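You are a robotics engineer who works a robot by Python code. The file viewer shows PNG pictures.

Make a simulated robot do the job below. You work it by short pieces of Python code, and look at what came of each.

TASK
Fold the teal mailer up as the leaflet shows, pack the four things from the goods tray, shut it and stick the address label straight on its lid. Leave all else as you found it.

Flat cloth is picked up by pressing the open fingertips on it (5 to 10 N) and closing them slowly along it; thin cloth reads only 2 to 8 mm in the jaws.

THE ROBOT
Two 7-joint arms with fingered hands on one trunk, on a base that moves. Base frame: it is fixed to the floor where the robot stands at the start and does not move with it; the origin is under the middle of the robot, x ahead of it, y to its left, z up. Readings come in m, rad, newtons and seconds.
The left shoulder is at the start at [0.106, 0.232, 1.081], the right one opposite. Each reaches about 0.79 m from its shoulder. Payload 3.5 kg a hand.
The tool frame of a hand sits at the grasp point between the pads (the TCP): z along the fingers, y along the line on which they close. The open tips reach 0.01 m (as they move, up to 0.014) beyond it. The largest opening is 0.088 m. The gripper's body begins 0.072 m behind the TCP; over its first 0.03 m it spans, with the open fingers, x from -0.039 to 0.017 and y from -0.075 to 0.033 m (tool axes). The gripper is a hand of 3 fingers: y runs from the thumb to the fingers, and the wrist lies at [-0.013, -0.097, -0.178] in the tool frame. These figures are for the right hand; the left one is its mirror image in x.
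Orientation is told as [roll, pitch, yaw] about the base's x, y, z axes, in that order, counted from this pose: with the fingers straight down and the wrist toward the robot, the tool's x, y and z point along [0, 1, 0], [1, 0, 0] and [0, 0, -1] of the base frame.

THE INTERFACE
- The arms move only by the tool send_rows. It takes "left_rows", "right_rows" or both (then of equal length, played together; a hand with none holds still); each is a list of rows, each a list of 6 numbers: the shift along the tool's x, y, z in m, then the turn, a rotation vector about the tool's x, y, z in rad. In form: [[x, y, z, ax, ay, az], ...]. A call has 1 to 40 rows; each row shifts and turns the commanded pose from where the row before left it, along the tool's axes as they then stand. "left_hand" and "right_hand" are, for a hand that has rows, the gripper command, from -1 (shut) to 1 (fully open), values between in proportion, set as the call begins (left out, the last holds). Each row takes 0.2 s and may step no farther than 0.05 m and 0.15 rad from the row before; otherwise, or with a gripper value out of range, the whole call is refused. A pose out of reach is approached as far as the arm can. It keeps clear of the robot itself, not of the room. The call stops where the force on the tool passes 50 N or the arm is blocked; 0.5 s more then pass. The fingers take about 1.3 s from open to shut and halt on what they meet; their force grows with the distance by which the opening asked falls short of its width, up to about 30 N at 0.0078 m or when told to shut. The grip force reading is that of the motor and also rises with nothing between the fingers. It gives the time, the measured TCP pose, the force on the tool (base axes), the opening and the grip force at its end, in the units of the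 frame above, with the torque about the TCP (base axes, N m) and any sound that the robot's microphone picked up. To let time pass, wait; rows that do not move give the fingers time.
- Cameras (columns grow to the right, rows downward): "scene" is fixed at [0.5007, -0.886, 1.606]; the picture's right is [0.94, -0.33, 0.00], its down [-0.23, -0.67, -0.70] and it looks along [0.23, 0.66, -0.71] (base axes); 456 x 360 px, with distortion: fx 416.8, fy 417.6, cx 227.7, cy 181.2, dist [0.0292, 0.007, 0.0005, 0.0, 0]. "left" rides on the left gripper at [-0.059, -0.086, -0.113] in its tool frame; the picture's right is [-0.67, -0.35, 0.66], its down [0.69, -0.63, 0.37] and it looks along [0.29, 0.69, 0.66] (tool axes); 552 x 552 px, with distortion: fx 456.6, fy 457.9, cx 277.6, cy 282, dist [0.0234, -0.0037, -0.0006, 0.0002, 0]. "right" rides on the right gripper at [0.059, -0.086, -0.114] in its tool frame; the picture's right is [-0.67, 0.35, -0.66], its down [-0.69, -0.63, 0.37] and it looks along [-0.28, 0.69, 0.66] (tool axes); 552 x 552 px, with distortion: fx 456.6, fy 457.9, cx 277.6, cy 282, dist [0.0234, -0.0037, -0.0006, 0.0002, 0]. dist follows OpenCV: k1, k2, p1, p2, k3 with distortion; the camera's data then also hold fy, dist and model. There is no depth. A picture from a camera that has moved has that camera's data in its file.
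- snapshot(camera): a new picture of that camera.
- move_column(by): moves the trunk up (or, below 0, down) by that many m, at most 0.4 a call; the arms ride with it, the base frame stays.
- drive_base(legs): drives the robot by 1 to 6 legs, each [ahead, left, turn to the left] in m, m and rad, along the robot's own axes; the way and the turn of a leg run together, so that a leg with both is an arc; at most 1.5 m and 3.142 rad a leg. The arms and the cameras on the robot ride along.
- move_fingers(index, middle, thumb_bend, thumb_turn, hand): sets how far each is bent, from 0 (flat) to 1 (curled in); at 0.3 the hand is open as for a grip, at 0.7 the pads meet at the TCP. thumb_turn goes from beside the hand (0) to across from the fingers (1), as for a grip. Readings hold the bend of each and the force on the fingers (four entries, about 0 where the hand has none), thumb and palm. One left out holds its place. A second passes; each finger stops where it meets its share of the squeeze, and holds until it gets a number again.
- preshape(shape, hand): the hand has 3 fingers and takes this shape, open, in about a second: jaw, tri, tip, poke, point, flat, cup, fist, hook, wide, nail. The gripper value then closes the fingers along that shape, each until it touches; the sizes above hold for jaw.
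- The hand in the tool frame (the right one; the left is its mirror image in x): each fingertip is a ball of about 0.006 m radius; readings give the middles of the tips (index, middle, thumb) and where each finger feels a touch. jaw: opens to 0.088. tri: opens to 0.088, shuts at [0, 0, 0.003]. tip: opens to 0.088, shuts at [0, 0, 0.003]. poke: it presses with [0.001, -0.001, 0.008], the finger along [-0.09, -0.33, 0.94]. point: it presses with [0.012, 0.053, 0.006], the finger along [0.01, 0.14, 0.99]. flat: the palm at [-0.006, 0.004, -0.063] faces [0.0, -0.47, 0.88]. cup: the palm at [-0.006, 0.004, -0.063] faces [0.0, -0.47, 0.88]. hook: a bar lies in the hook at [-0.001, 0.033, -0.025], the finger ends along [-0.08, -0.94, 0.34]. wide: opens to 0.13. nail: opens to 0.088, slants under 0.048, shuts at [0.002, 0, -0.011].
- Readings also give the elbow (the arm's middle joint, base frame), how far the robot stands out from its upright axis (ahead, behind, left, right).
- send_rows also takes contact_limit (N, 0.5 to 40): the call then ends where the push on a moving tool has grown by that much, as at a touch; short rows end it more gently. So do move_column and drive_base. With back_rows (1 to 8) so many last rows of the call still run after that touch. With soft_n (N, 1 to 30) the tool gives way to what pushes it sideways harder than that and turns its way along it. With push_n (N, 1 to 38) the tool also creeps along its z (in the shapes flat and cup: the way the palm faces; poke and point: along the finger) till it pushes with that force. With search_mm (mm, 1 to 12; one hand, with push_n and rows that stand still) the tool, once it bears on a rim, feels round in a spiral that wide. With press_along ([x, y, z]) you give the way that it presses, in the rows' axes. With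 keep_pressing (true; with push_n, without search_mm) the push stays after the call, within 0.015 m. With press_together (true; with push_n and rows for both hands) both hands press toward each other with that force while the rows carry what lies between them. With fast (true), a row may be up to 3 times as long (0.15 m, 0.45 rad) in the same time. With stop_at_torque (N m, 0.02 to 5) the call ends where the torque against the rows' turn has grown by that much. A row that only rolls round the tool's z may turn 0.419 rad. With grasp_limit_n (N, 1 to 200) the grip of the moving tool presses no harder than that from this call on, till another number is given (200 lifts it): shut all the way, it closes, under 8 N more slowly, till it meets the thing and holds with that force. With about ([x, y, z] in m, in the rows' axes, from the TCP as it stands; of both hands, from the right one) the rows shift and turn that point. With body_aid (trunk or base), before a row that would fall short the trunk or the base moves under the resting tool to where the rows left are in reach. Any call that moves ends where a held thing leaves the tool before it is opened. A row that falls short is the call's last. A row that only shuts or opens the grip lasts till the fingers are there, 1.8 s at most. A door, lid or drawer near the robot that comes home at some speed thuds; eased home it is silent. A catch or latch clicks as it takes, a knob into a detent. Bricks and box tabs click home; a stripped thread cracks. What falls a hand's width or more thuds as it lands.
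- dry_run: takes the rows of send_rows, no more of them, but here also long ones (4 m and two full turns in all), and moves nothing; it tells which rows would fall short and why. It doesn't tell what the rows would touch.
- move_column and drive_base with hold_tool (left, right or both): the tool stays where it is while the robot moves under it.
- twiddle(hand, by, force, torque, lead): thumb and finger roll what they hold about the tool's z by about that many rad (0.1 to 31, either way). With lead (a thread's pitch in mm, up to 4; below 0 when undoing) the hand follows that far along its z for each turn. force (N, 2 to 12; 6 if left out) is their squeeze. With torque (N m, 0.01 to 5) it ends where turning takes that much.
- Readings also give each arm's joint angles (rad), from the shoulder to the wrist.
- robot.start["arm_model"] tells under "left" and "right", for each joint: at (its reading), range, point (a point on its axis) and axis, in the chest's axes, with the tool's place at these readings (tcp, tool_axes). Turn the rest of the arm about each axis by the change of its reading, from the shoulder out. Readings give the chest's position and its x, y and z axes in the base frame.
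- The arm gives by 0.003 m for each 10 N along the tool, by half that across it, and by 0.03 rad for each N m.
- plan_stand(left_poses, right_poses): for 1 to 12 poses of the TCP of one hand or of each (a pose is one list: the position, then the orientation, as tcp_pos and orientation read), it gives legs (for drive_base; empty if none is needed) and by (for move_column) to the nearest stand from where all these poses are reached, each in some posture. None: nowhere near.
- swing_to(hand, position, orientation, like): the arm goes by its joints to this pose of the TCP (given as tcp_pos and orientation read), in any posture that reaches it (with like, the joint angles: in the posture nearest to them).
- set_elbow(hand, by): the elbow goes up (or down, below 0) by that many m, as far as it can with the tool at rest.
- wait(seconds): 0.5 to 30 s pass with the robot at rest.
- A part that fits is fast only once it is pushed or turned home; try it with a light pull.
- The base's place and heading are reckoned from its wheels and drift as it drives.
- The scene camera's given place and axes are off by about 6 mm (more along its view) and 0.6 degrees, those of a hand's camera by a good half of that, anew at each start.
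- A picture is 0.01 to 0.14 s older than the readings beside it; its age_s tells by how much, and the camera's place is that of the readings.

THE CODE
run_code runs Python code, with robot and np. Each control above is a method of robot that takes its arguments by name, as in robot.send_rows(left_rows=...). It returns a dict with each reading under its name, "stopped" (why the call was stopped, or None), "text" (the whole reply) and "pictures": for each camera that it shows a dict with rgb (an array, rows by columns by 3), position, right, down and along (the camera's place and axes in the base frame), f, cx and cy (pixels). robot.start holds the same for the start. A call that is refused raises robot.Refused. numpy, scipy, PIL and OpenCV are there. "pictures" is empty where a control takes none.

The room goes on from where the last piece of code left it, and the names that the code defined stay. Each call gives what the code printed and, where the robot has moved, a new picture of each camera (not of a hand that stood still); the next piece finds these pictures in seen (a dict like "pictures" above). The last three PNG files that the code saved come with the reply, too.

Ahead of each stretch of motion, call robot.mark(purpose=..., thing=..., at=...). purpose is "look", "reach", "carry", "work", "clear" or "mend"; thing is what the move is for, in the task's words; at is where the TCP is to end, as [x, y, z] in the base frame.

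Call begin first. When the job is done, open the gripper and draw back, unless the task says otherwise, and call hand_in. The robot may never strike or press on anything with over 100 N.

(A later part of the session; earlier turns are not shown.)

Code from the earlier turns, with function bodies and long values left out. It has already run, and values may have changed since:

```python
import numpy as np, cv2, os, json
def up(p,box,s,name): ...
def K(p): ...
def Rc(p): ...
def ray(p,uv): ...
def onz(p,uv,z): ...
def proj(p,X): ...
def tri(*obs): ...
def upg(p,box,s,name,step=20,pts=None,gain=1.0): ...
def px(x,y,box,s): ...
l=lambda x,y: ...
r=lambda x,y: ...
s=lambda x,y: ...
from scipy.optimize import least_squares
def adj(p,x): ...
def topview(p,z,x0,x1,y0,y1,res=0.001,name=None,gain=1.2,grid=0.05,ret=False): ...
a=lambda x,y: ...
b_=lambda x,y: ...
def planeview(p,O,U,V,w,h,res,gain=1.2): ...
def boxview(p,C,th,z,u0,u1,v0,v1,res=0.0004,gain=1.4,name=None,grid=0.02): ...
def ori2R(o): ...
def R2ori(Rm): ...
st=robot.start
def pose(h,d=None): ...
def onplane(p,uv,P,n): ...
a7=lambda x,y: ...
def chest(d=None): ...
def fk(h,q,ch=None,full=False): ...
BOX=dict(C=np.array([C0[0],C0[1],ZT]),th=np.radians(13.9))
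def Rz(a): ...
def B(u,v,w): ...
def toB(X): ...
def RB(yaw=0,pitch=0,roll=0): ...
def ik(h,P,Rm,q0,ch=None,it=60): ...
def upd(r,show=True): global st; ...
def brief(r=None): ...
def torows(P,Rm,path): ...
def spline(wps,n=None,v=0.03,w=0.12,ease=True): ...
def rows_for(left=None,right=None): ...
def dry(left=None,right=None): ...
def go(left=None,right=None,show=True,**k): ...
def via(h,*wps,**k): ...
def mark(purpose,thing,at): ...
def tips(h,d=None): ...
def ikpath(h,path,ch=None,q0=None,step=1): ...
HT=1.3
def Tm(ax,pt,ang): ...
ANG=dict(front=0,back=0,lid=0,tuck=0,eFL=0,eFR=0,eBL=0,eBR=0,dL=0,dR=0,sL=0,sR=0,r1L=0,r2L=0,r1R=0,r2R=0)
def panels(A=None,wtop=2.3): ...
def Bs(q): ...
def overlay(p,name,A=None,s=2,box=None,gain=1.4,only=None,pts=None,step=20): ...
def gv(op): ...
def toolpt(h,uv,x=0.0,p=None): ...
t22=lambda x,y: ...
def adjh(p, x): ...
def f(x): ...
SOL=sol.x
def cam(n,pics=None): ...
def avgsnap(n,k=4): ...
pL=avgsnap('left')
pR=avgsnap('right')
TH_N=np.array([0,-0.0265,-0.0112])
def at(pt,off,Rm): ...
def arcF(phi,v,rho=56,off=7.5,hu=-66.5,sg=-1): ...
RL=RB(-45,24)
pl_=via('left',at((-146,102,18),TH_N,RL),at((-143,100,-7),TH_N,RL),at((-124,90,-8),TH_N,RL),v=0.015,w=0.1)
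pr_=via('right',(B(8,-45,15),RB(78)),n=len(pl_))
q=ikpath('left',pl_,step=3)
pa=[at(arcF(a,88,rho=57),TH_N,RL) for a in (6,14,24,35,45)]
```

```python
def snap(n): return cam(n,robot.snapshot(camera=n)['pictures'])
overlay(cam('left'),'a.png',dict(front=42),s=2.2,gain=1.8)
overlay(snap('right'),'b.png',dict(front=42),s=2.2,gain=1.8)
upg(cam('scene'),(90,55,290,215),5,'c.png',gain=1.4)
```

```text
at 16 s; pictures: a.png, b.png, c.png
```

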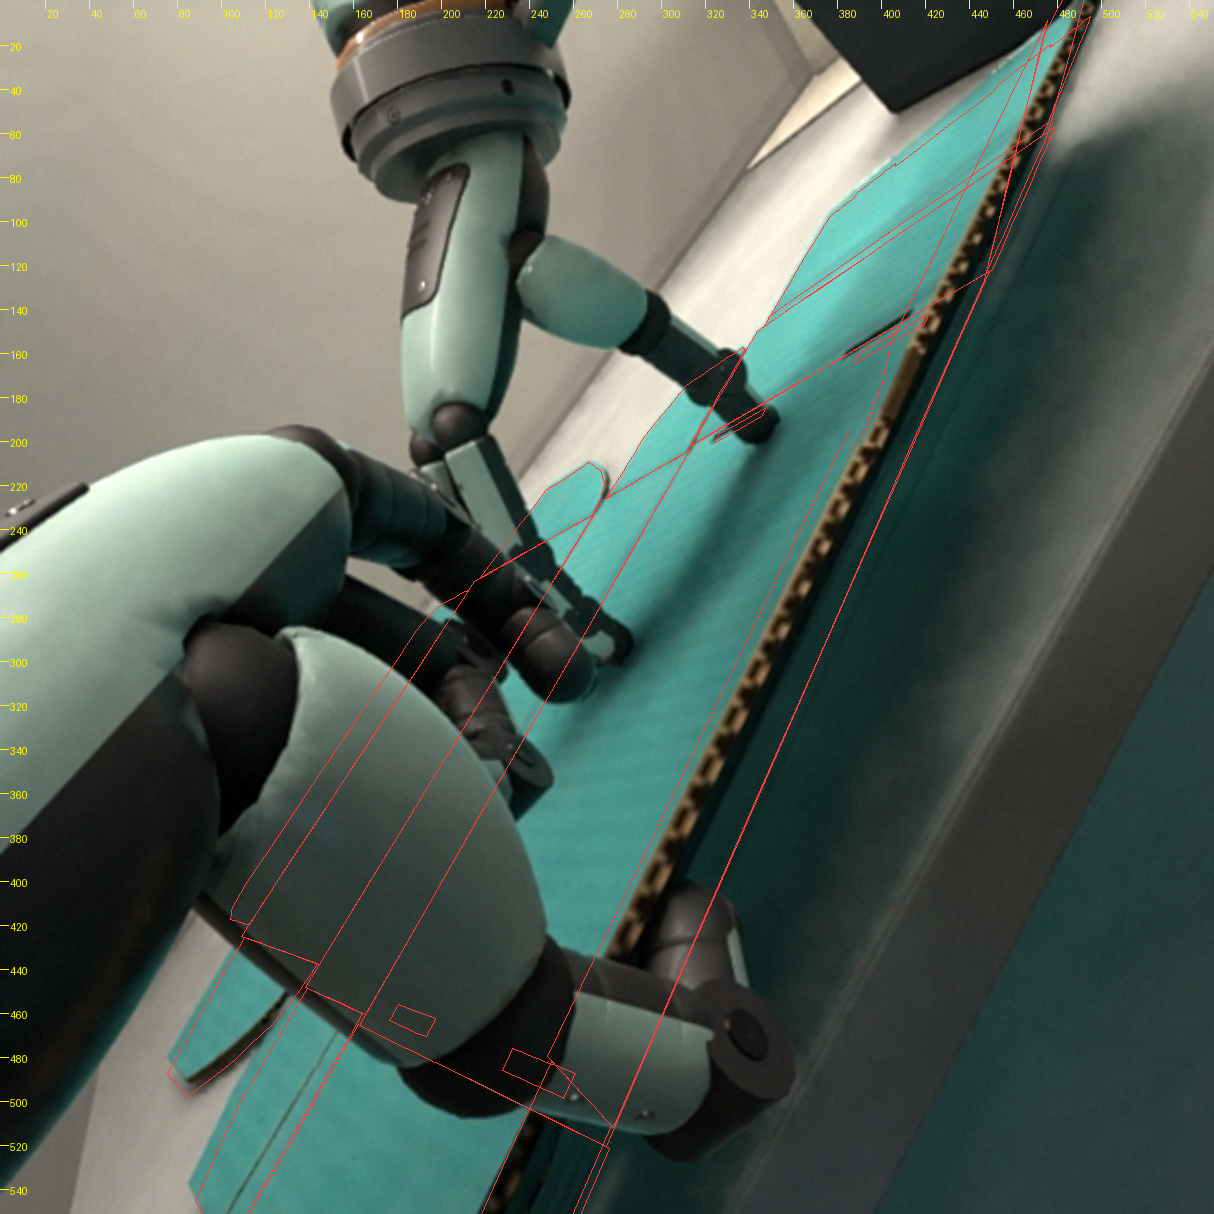

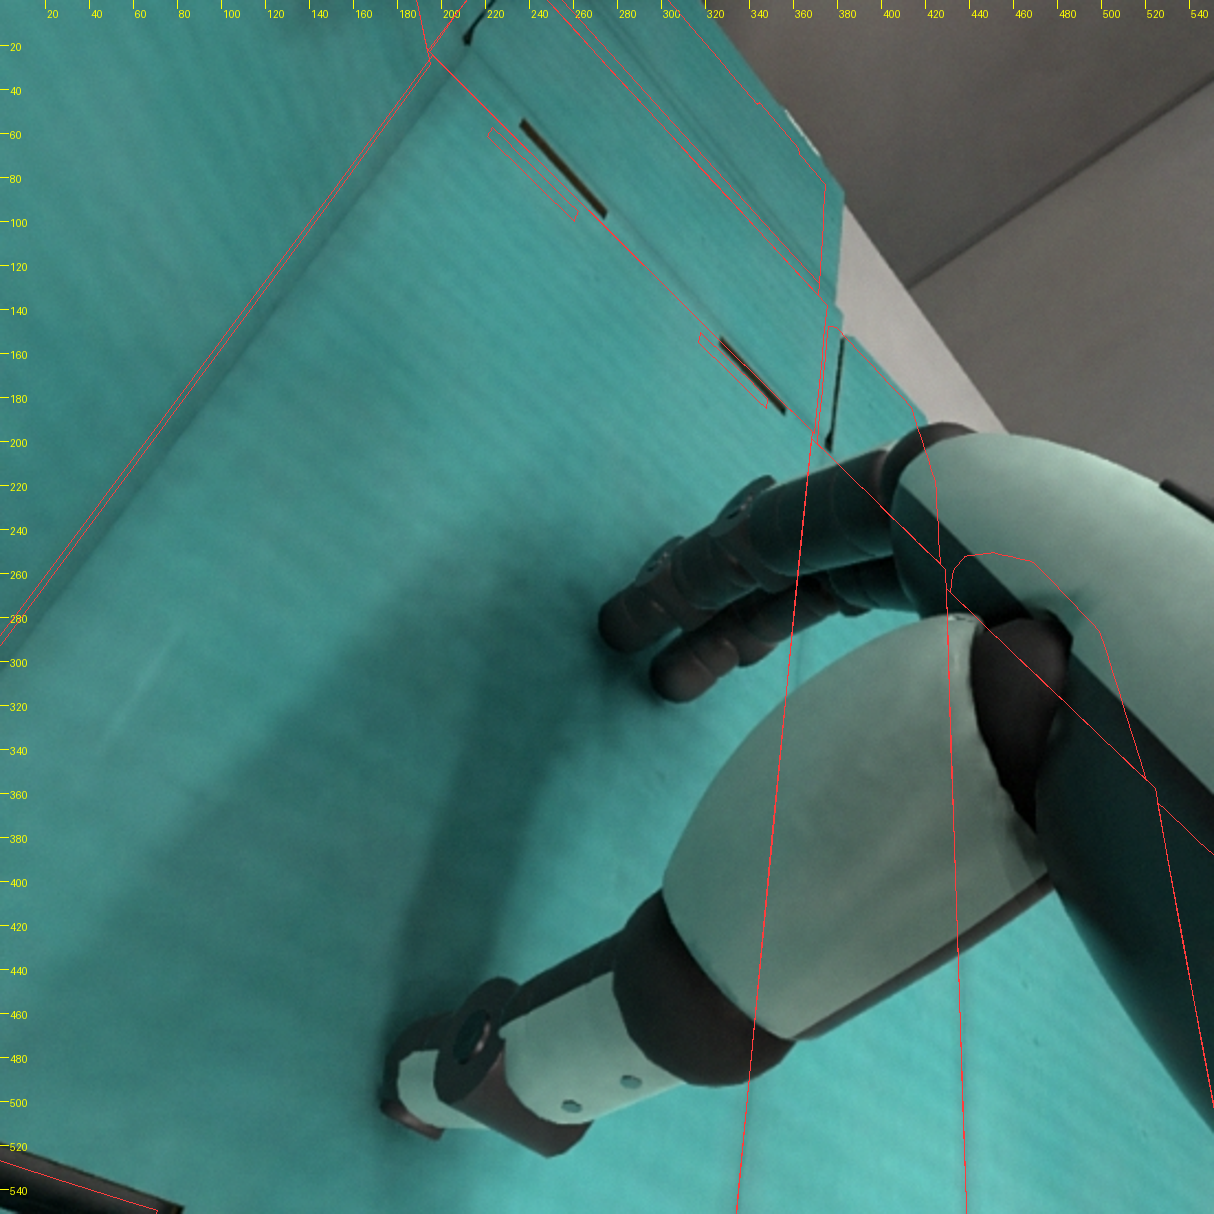

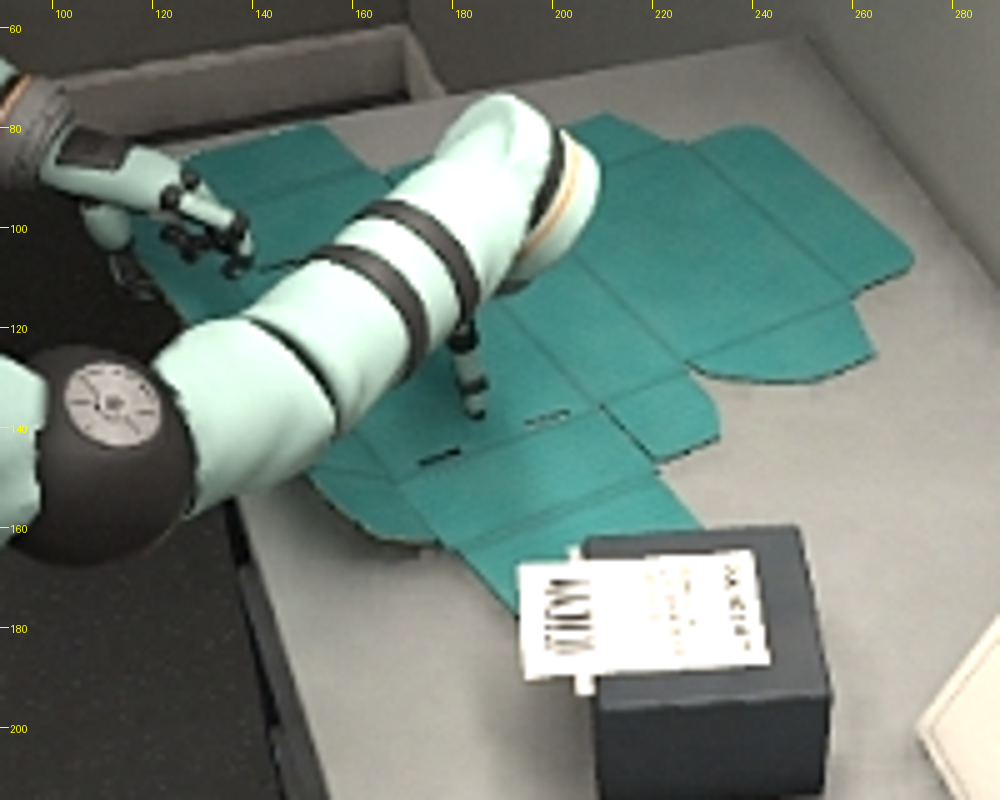

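```python
mark('work','teal mailer floor, hold down',B(8,-45,11))
upd(robot.send_rows(right_rows=[[0]*6]*3,push_n=22,keep_pressing=True)); print(tips('right'))
pa=[at(arcF(a,v,rho=56),TH_N,RL) for a,v in ((54,86),(64,82),(74,78),(84,75),(92,74))]
mark('work','teal mailer front wall',pa[-1][0])
go(left=pa+[pa[-1]]*2); print(tips('left'),st['left_fingertips'])
overlay(cam('left'),'a.png',dict(front=90),s=2,gain=1.8)
overlay(snap('right'),'b.png',dict(front=90),s=2,gain=1.8)
```

```text
t 17.0 stopped: None
  left B [-91.4  69.2  34.2] ori [  0.2 -24.5 -31.1] F [-0.11  1.99 -5.1 ] op 0.0413 ff [0.1, 0.1, 0.0, 0.0, 4.8, 0.0] elb [0.4265, 0.5143, 1.1267]
  right B [  9.1 -42.6  11.7] ori [-0.2 -1.1 92.4] F [-0.51 -0.39 18.4 ] op 0.0695 ff [0.1, 7.6, 0.0, 0.0, 9.9, 0.0] elb [0.4878, -0.1898, 1.0535]
  >> right joints allow a turn about the tool's z of: [2.967, -0.349]
[[ 13.1853  -1.4205   9.6042]
 [ 24.8201  -4.4004   9.6421]
 [  0.4824 -84.9032   8.8377]]
t 18.9 stopped: None
  left B [-50.6  53.2  60. ] ori [ -0.3 -24.1 -30.5] F [-3.75  1.47 -1.7 ] op 0.0413 ff [0.1, 0.0, 0.1, 0.0, 3.7, 0.1] elb [0.4445, 0.5022, 1.1537]
  right B [ 10.9 -43.   11.3] ori [-0.5 -0.7 92.4] F [ 0.36 -1.02 20.8 ] op 0.0694 ff [0.1, 5.3, 0.0, 0.0, 15.8, 0.1] elb [0.4884, -0.1888, 1.0554]
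  >> left joints allow a turn about the tool's z of: [4.538, -1.92]
[[-37.6899  38.3784  80.0554]
 [-58.2396  72.213   95.2471]
 [-75.3694  70.2626  59.7541]] [[-0.0015, 0.0261, -0.0103], [0.0078, -0.0028, -0.0399], [-0.0055, -0.0271, -0.0118]]
at 19 s; pictures: scene, right, left, a.png, b.png
```

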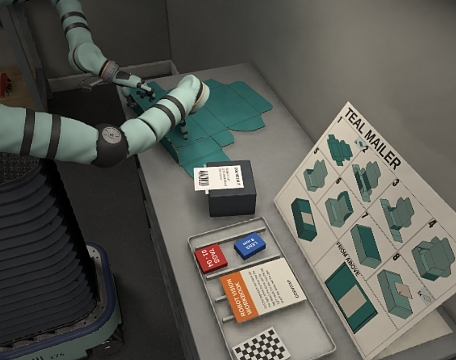

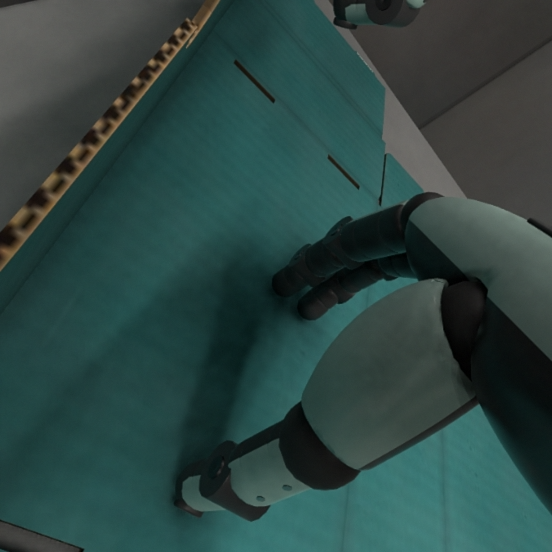

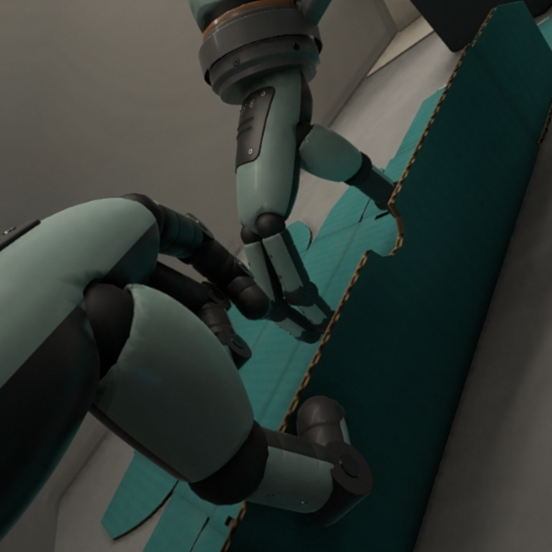

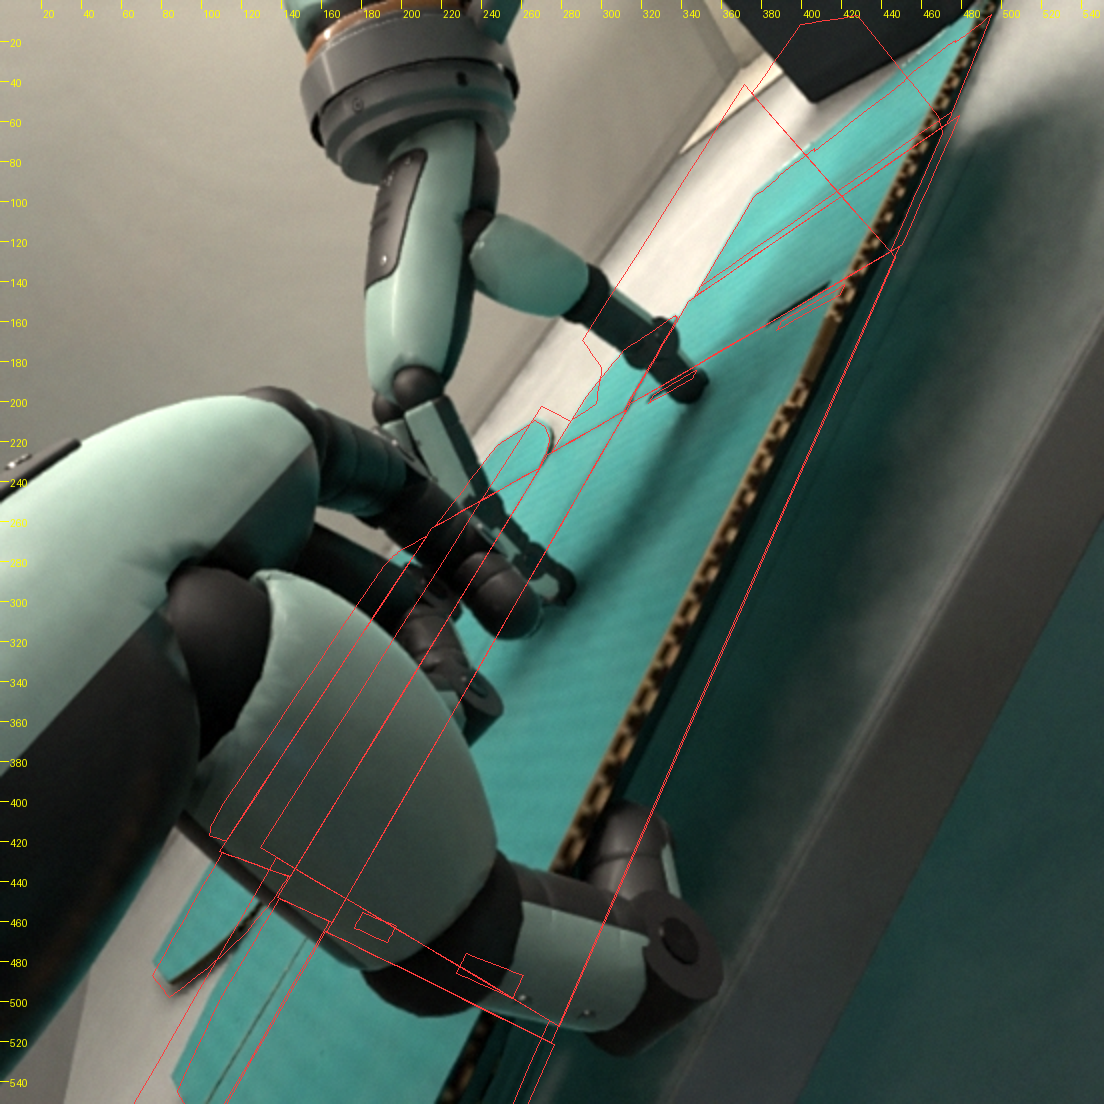

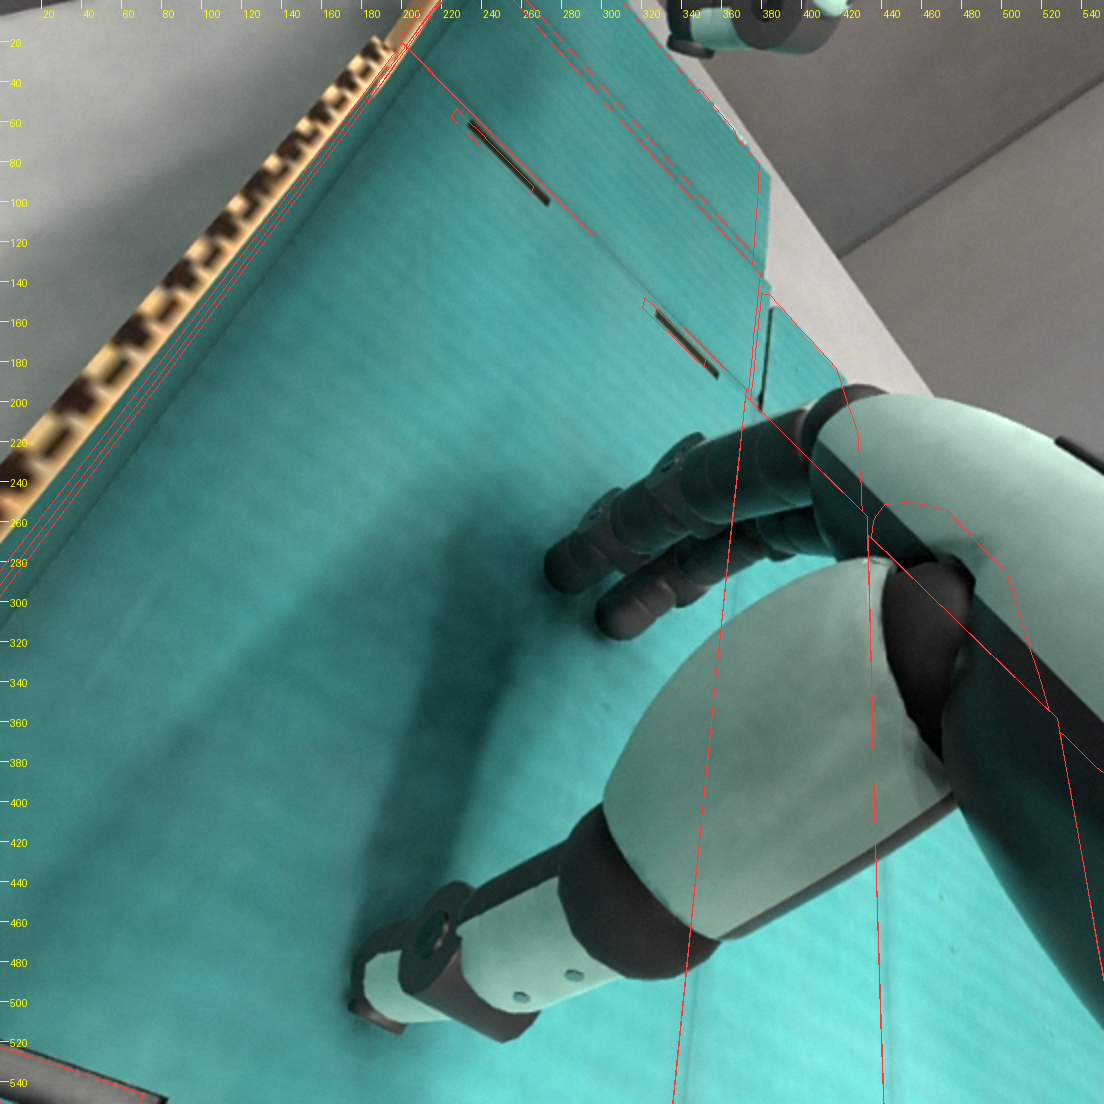

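```python
pa=[at(arcF(a,v,rho=55,hu=-63),TH_N,RL) for a,v in ((100,75),(110,76),(118,77),(124,77))]
mark('work','teal mailer front wall',pa[-1][0])
go(left=pa+[pa[-1]]*2); print(tips('left'),st['left_fingertips'])
pA=snap('left'); pAr=snap('right')
pa=[at(arcF(a,77,rho=55,hu=-63),TH_N,RL) for a in (112,98,84,70)]
mark('clear','teal mailer front wall',pa[-1][0])
go(left=pa+[pa[-1]]*2); print(tips('left'),st['left_fingertips'])
pB=snap('left'); pBr=snap('right')
overlay(pA,'a.png',dict(front=120),s=2,gain=1.8)
overlay(pB,'b.png',dict(front=90),s=2,gain=1.8)
overlay(pBr,'c.png',dict(front=90),s=2,gain=1.8)
```

```text
t 20.3 stopped: None
  left B [-19.9  54.2  54.4] ori [  0.1 -23.9 -30.7] F [-3.36 -2.24  2.5 ] op 0.0415 ff [0.0, 0.0, 0.0, 0.1, 4.3, 0.0] elb [0.4533, 0.4999, 1.1572]
  right B [ 11.1 -43.4  11.5] ori [-0.4 -1.1 92.4] F [ 3.59 -0.5  21.6 ] op 0.0694 ff [0.0, 5.7, 0.0, 0.0, 15.1, 0.1] elb [0.4905, -0.1896, 1.0578]
  >> left joints allow a turn about the tool's z of: [5.236, -2.094]
[[ -7.0392  39.1867  74.387 ]
 [-27.654   72.9023  89.754 ]
 [-43.1532  72.3164  54.5544]] [[-0.0015, 0.0261, -0.0103], [0.0078, -0.0028, -0.0399], [-0.0036, -0.0267, -0.012]]
t 22.2 stopped: None
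  left B [-66.5  56.6  48.3] ori [  0.2 -23.9 -30.7] F [-0.36  0.2   0.5 ] op 0.0418 ff [0.0, 0.0, 0.1, 0.1, 0.0, 0.0] elb [0.4406, 0.5036, 1.1412]
  right B [ 10.8 -44.4  11.9] ori [-0.3 -1.  92.4] F [ 1.4  -0.98 21.1 ] op 0.0682 ff [0.0, 7.4, 0.1, 0.0, 14.1, 0.1] elb [0.4865, -0.1905, 1.0578]
  >> left joints allow a turn about the tool's z of: [4.538, -1.92]
[[-53.6146  41.5663  68.2828]
 [-74.3001  75.227   83.6751]
 [-88.5332  76.3251  47.6601]] [[-0.0015, 0.0261, -0.0103], [0.0078, -0.0028, -0.0399], [-0.0016, -0.0273, -0.0114]]
at 22 s; pictures: scene, left, a.png, b.png, c.png
```

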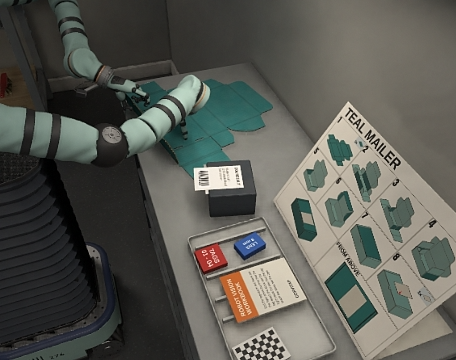

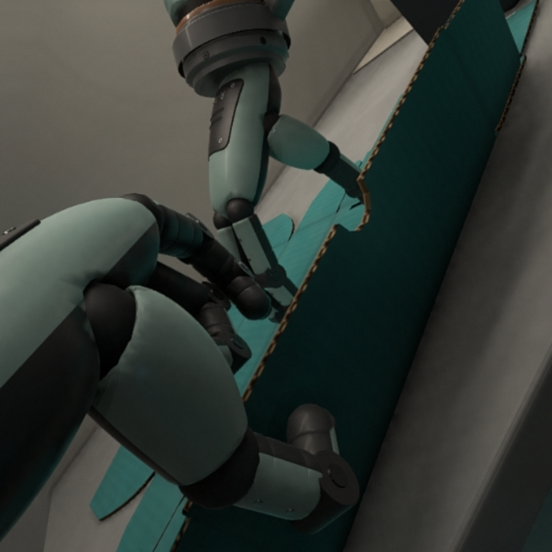

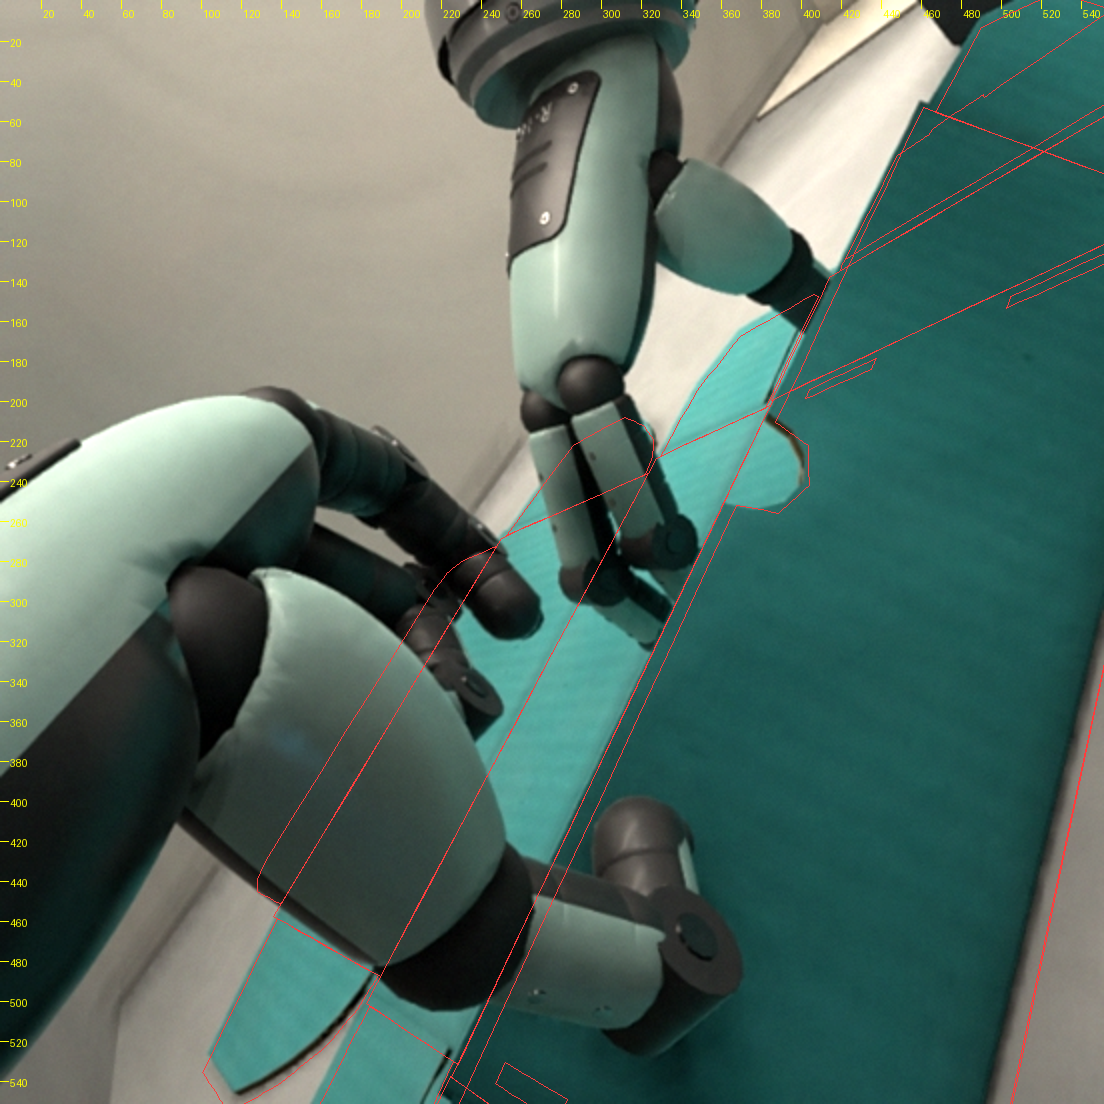

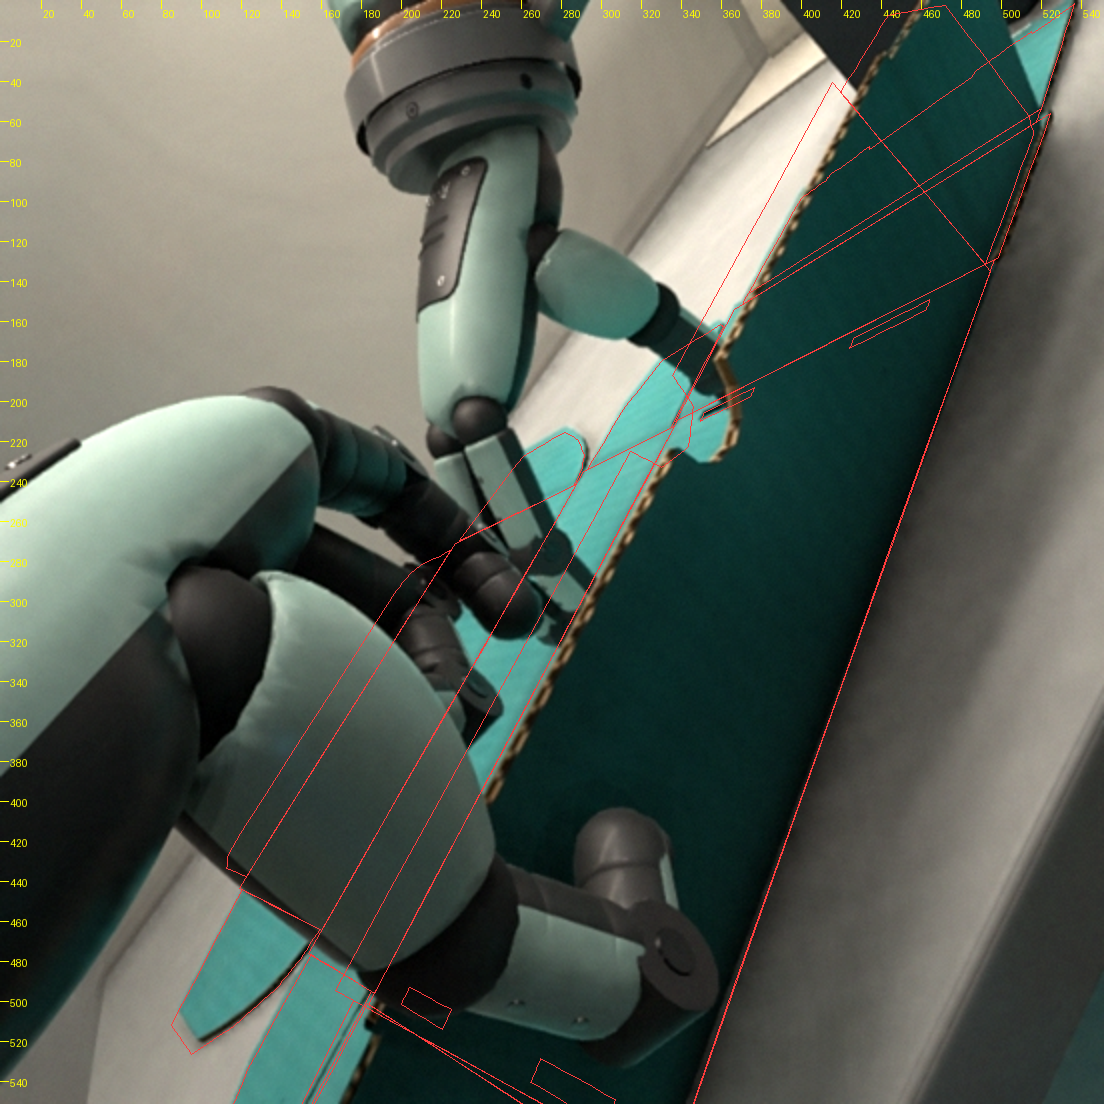

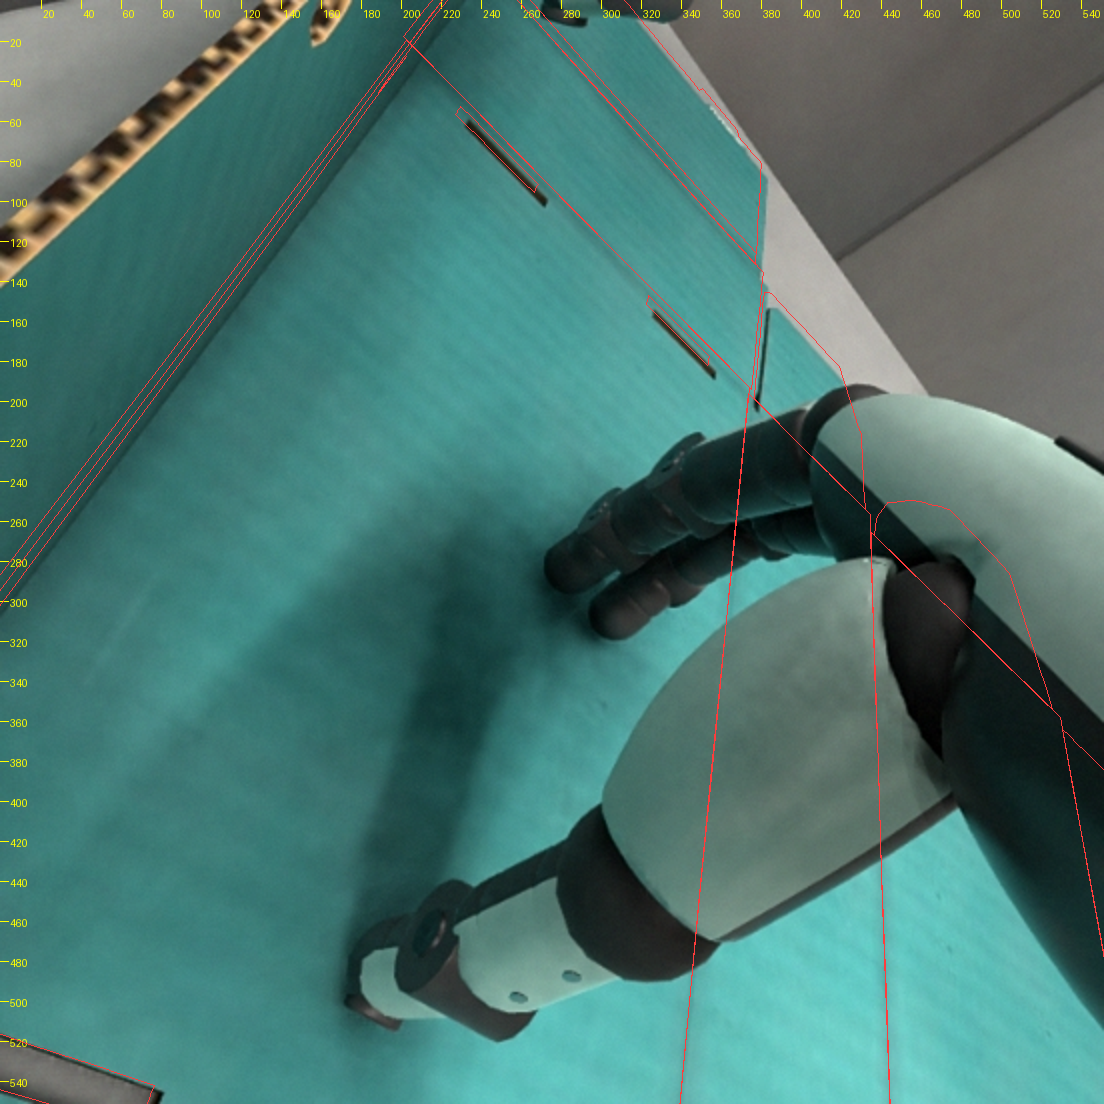

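```python
def pmat(name,A):
    A=dict(ANG,**A); hz=HT
    MF=Tm((0,1,0),(-66.5,0,hz),A['front']); MB=Tm((0,-1,0),(66.5,0,hz),A['back'])
    ML=MB@Tm((0,-1,0),(131,0,hz),A['lid'])
    if name=='base': return np.eye(4)
    if name=='front': return MF
    if name=='back': return MB
    if name=='lid': return ML
    if name=='tuck': return ML@Tm((0,-1,0),(258,0,hz),A['tuck'])
    n=name[-1]; sg=1 if n=='L' else -1
    if name[:2]=='eF': return MF@Tm((sg,0,0),(0,sg*109.5,hz),A[name])
    if name[:2]=='eB': return MB@Tm((sg,0,0),(0,sg*109.5,hz),A[name])
    if name[0]=='d': return ML@Tm((sg,0,0),(0,sg*101.5,hz),A[name])
    MS=Tm((sg,0,0),(0,sg*112.5,hz),A['s'+n]); M1=MS@Tm((sg,0,0),(0,sg*177,hz),A['r1'+n]); M2=M1@Tm((sg,0,0),(0,sg*184,hz),A['r2'+n])
    return {'s':MS,'r':M1,'i':M2}[name[0]]
def PP(name,q,A):
    q=list(q)+([2.3] if len(q)==2 else [])
    return (pmat(name,A)@np.r_[q,1.])[:3]
def fit(obs,A,free=(),pose_free=True,commit=False,prior=0.02):
    "obs: (pic,panel,point or (p0,p1) line,uv)"
    C,th=BOX['C'].copy(),BOX['th']
    def f(x):
        AA=dict(A,**dict(zip(free,x[3:]))); Cn=C+np.r_[x[:2]/1000,0]; Rn=Rz(th+np.radians(x[2])); res=[]
        for p,nm,q,uv in obs:
            if np.ndim(q[0])==0: res+=list(proj(p,Cn+Rn@PP(nm,q,AA)/1000)-np.array(uv))
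            else:
                a0,a1=[Cn+Rn@PP(nm,k,AA)/1000-p['position'] for k in q]; n=np.cross(a0,a1); res.append(n@ray(p,uv)/np.linalg.norm(n)*p['f'])
        return np.r_[res,x[:3]*(prior if pose_free else 100)]
    so=least_squares(f,np.r_[0,0,0,[dict(ANG,**A)[k] for k in free]])
    print('shift',np.round(so.x[:3],2),dict(zip(free,np.round(so.x[3:],1))),'res',np.round(so.fun[:-3],1))
    if commit: BOX['C']=C+np.r_[so.x[:2]/1000,0]; BOX['th']=th+np.radians(so.x[2])
    return dict(A,**dict(zip(free,so.x[3:])))
t2=lambda x,y:px(x,y,(0,0),2)
slotobs=[(pBr,'base',(-48,106.2),t2(467,122)),(pBr,'base',(-21.5,106.2),t2(546,204)),(pBr,'base',(21.5,106.2),t2(652,314)),(pBr,'base',(48,106.2),t2(715,376)),(pBr,'base',(68.3,110),t2(757,410)),(pBr,'base',(-21.5,-104),t2(163,1098))]
A=fit(slotobs+[(pBr,'front',((-131,-50,2.3),(-131,50,2.3)),t2(150,150)),(pBr,'front',((-131,-50,2.3),(-131,50,2.3)),t2(5,278)),(pB,'front',(-131,10,1),t2(668,455)),(pB,'front',(-131,-10,1),t2(720,357)),(pB,'front',((-131,-50,1),(-131,50,1)),t2(490,795))],dict(front=75),['front'],commit=True)
fit([(pA,'front',(-131,10,0),t2(722,502)),(pA,'front',(-131,-10,0),t2(764,415)),(pA,'front',(-131,-109.5,0),t2(920,102))],dict(front=120),['front'],pose_free=False)
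print(BOX)
```

```text
shift [ 2.84 -0.04 -0.88] {'front': np.float64(78.0)} res [ 2.3  1.   1.  -1.2  2.8 -0.6  1.4 -1.2  2.2 -0.6 -0.6 -2.9  0.4 -1.2  3.6 -7.8 -0.9  0.8 -1.9]
shift [0. 0. 0.] {'front': np.float64(120.5)} res [3.3 0.5 2.4 2.5 1.5 0.5]
{'C': array([0.6858, 0.1199, 0.8402]), 'th': np.float64(0.2347935499764926)}
at 22 s; pictures: none, as the robot has not moved
```

```python
RL=pose('left')[1]
pa=[at(arcF(a,78,rho=55),TH_N,RL) for a in (84,98,112,124,133,138)]
mark('work','teal mailer front wall',pa[-1][0])
go(left=pa+[pa[-1]]*1); print(tips('left'),st['left_fingertips'])
pA=snap('left')
pa=[at(arcF(a,78,rho=55),TH_N,RL) for a in (126,110,94)]+[at((-84,84,62),TH_N,RL),at((-90,100,85),TH_N,RL),at((-90,118,100),TH_N,RL)]
mark('clear','teal mailer front wall',pa[-1][0])
go(left=pa)
pB=snap('left'); pBr=snap('right')
overlay(pA,'a.png',dict(front=135),s=2,gain=1.8)
overlay(pB,'b.png',dict(front=90),s=2,gain=1.8)
overlay(pBr,'c.png',dict(front=90),s=2,gain=1.8)
```

```text
t 24.1 stopped: None
  left B [-12.3  58.9  44. ] ori [  0.2 -23.8 -30.5] F [-6.67  0.47  2.2 ] op 0.0406 ff [0.0, 0.1, 0.0, 0.0, 6.3, 0.0] elb [0.4493, 0.5003, 1.1529]
  right B [  7.7 -43.8  12.2] ori [-0.4 -1.1 92.4] F [ 2.95 -1.43 22.5 ] op 0.0678 ff [0.0, 7.7, 0.0, 0.0, 14.7, 0.1] elb [0.4881, -0.1911, 1.0535]
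  >> left joints allow a turn about the tool's z of: [5.236, -2.094]
[[  0.8629  44.0701  63.9448]
 [-20.3608  77.3624  79.4055]
 [-34.8717  78.5627  43.4831]] [[-0.0015, 0.0261, -0.0103], [0.0078, -0.0028, -0.0399], [-0.0015, -0.0276, -0.0116]]
t 25.9 stopped: None
  left B [-66.3  99.7  97.3] ori [  0.2 -23.9 -30.7] F [-0.35  0.7  -0.3 ] op 0.0404 ff [0.0, 0.0, 0.1, 0.1, 0.0, 0.0] elb [0.4068, 0.5444, 1.1907]
  right B [  8.  -43.4  12.1] ori [-0.4 -1.1 92.2] F [ 2.02 -1.   23.3 ] op 0.0681 ff [0.0, 7.5, 0.1, 0.0, 15.7, 0.0] elb [0.4852, -0.1876, 1.0572]
  >> left joints allow a turn about the tool's z of: [5.061, -1.745]
at 26 s; pictures: scene, left, a.png, b.png, c.png
```

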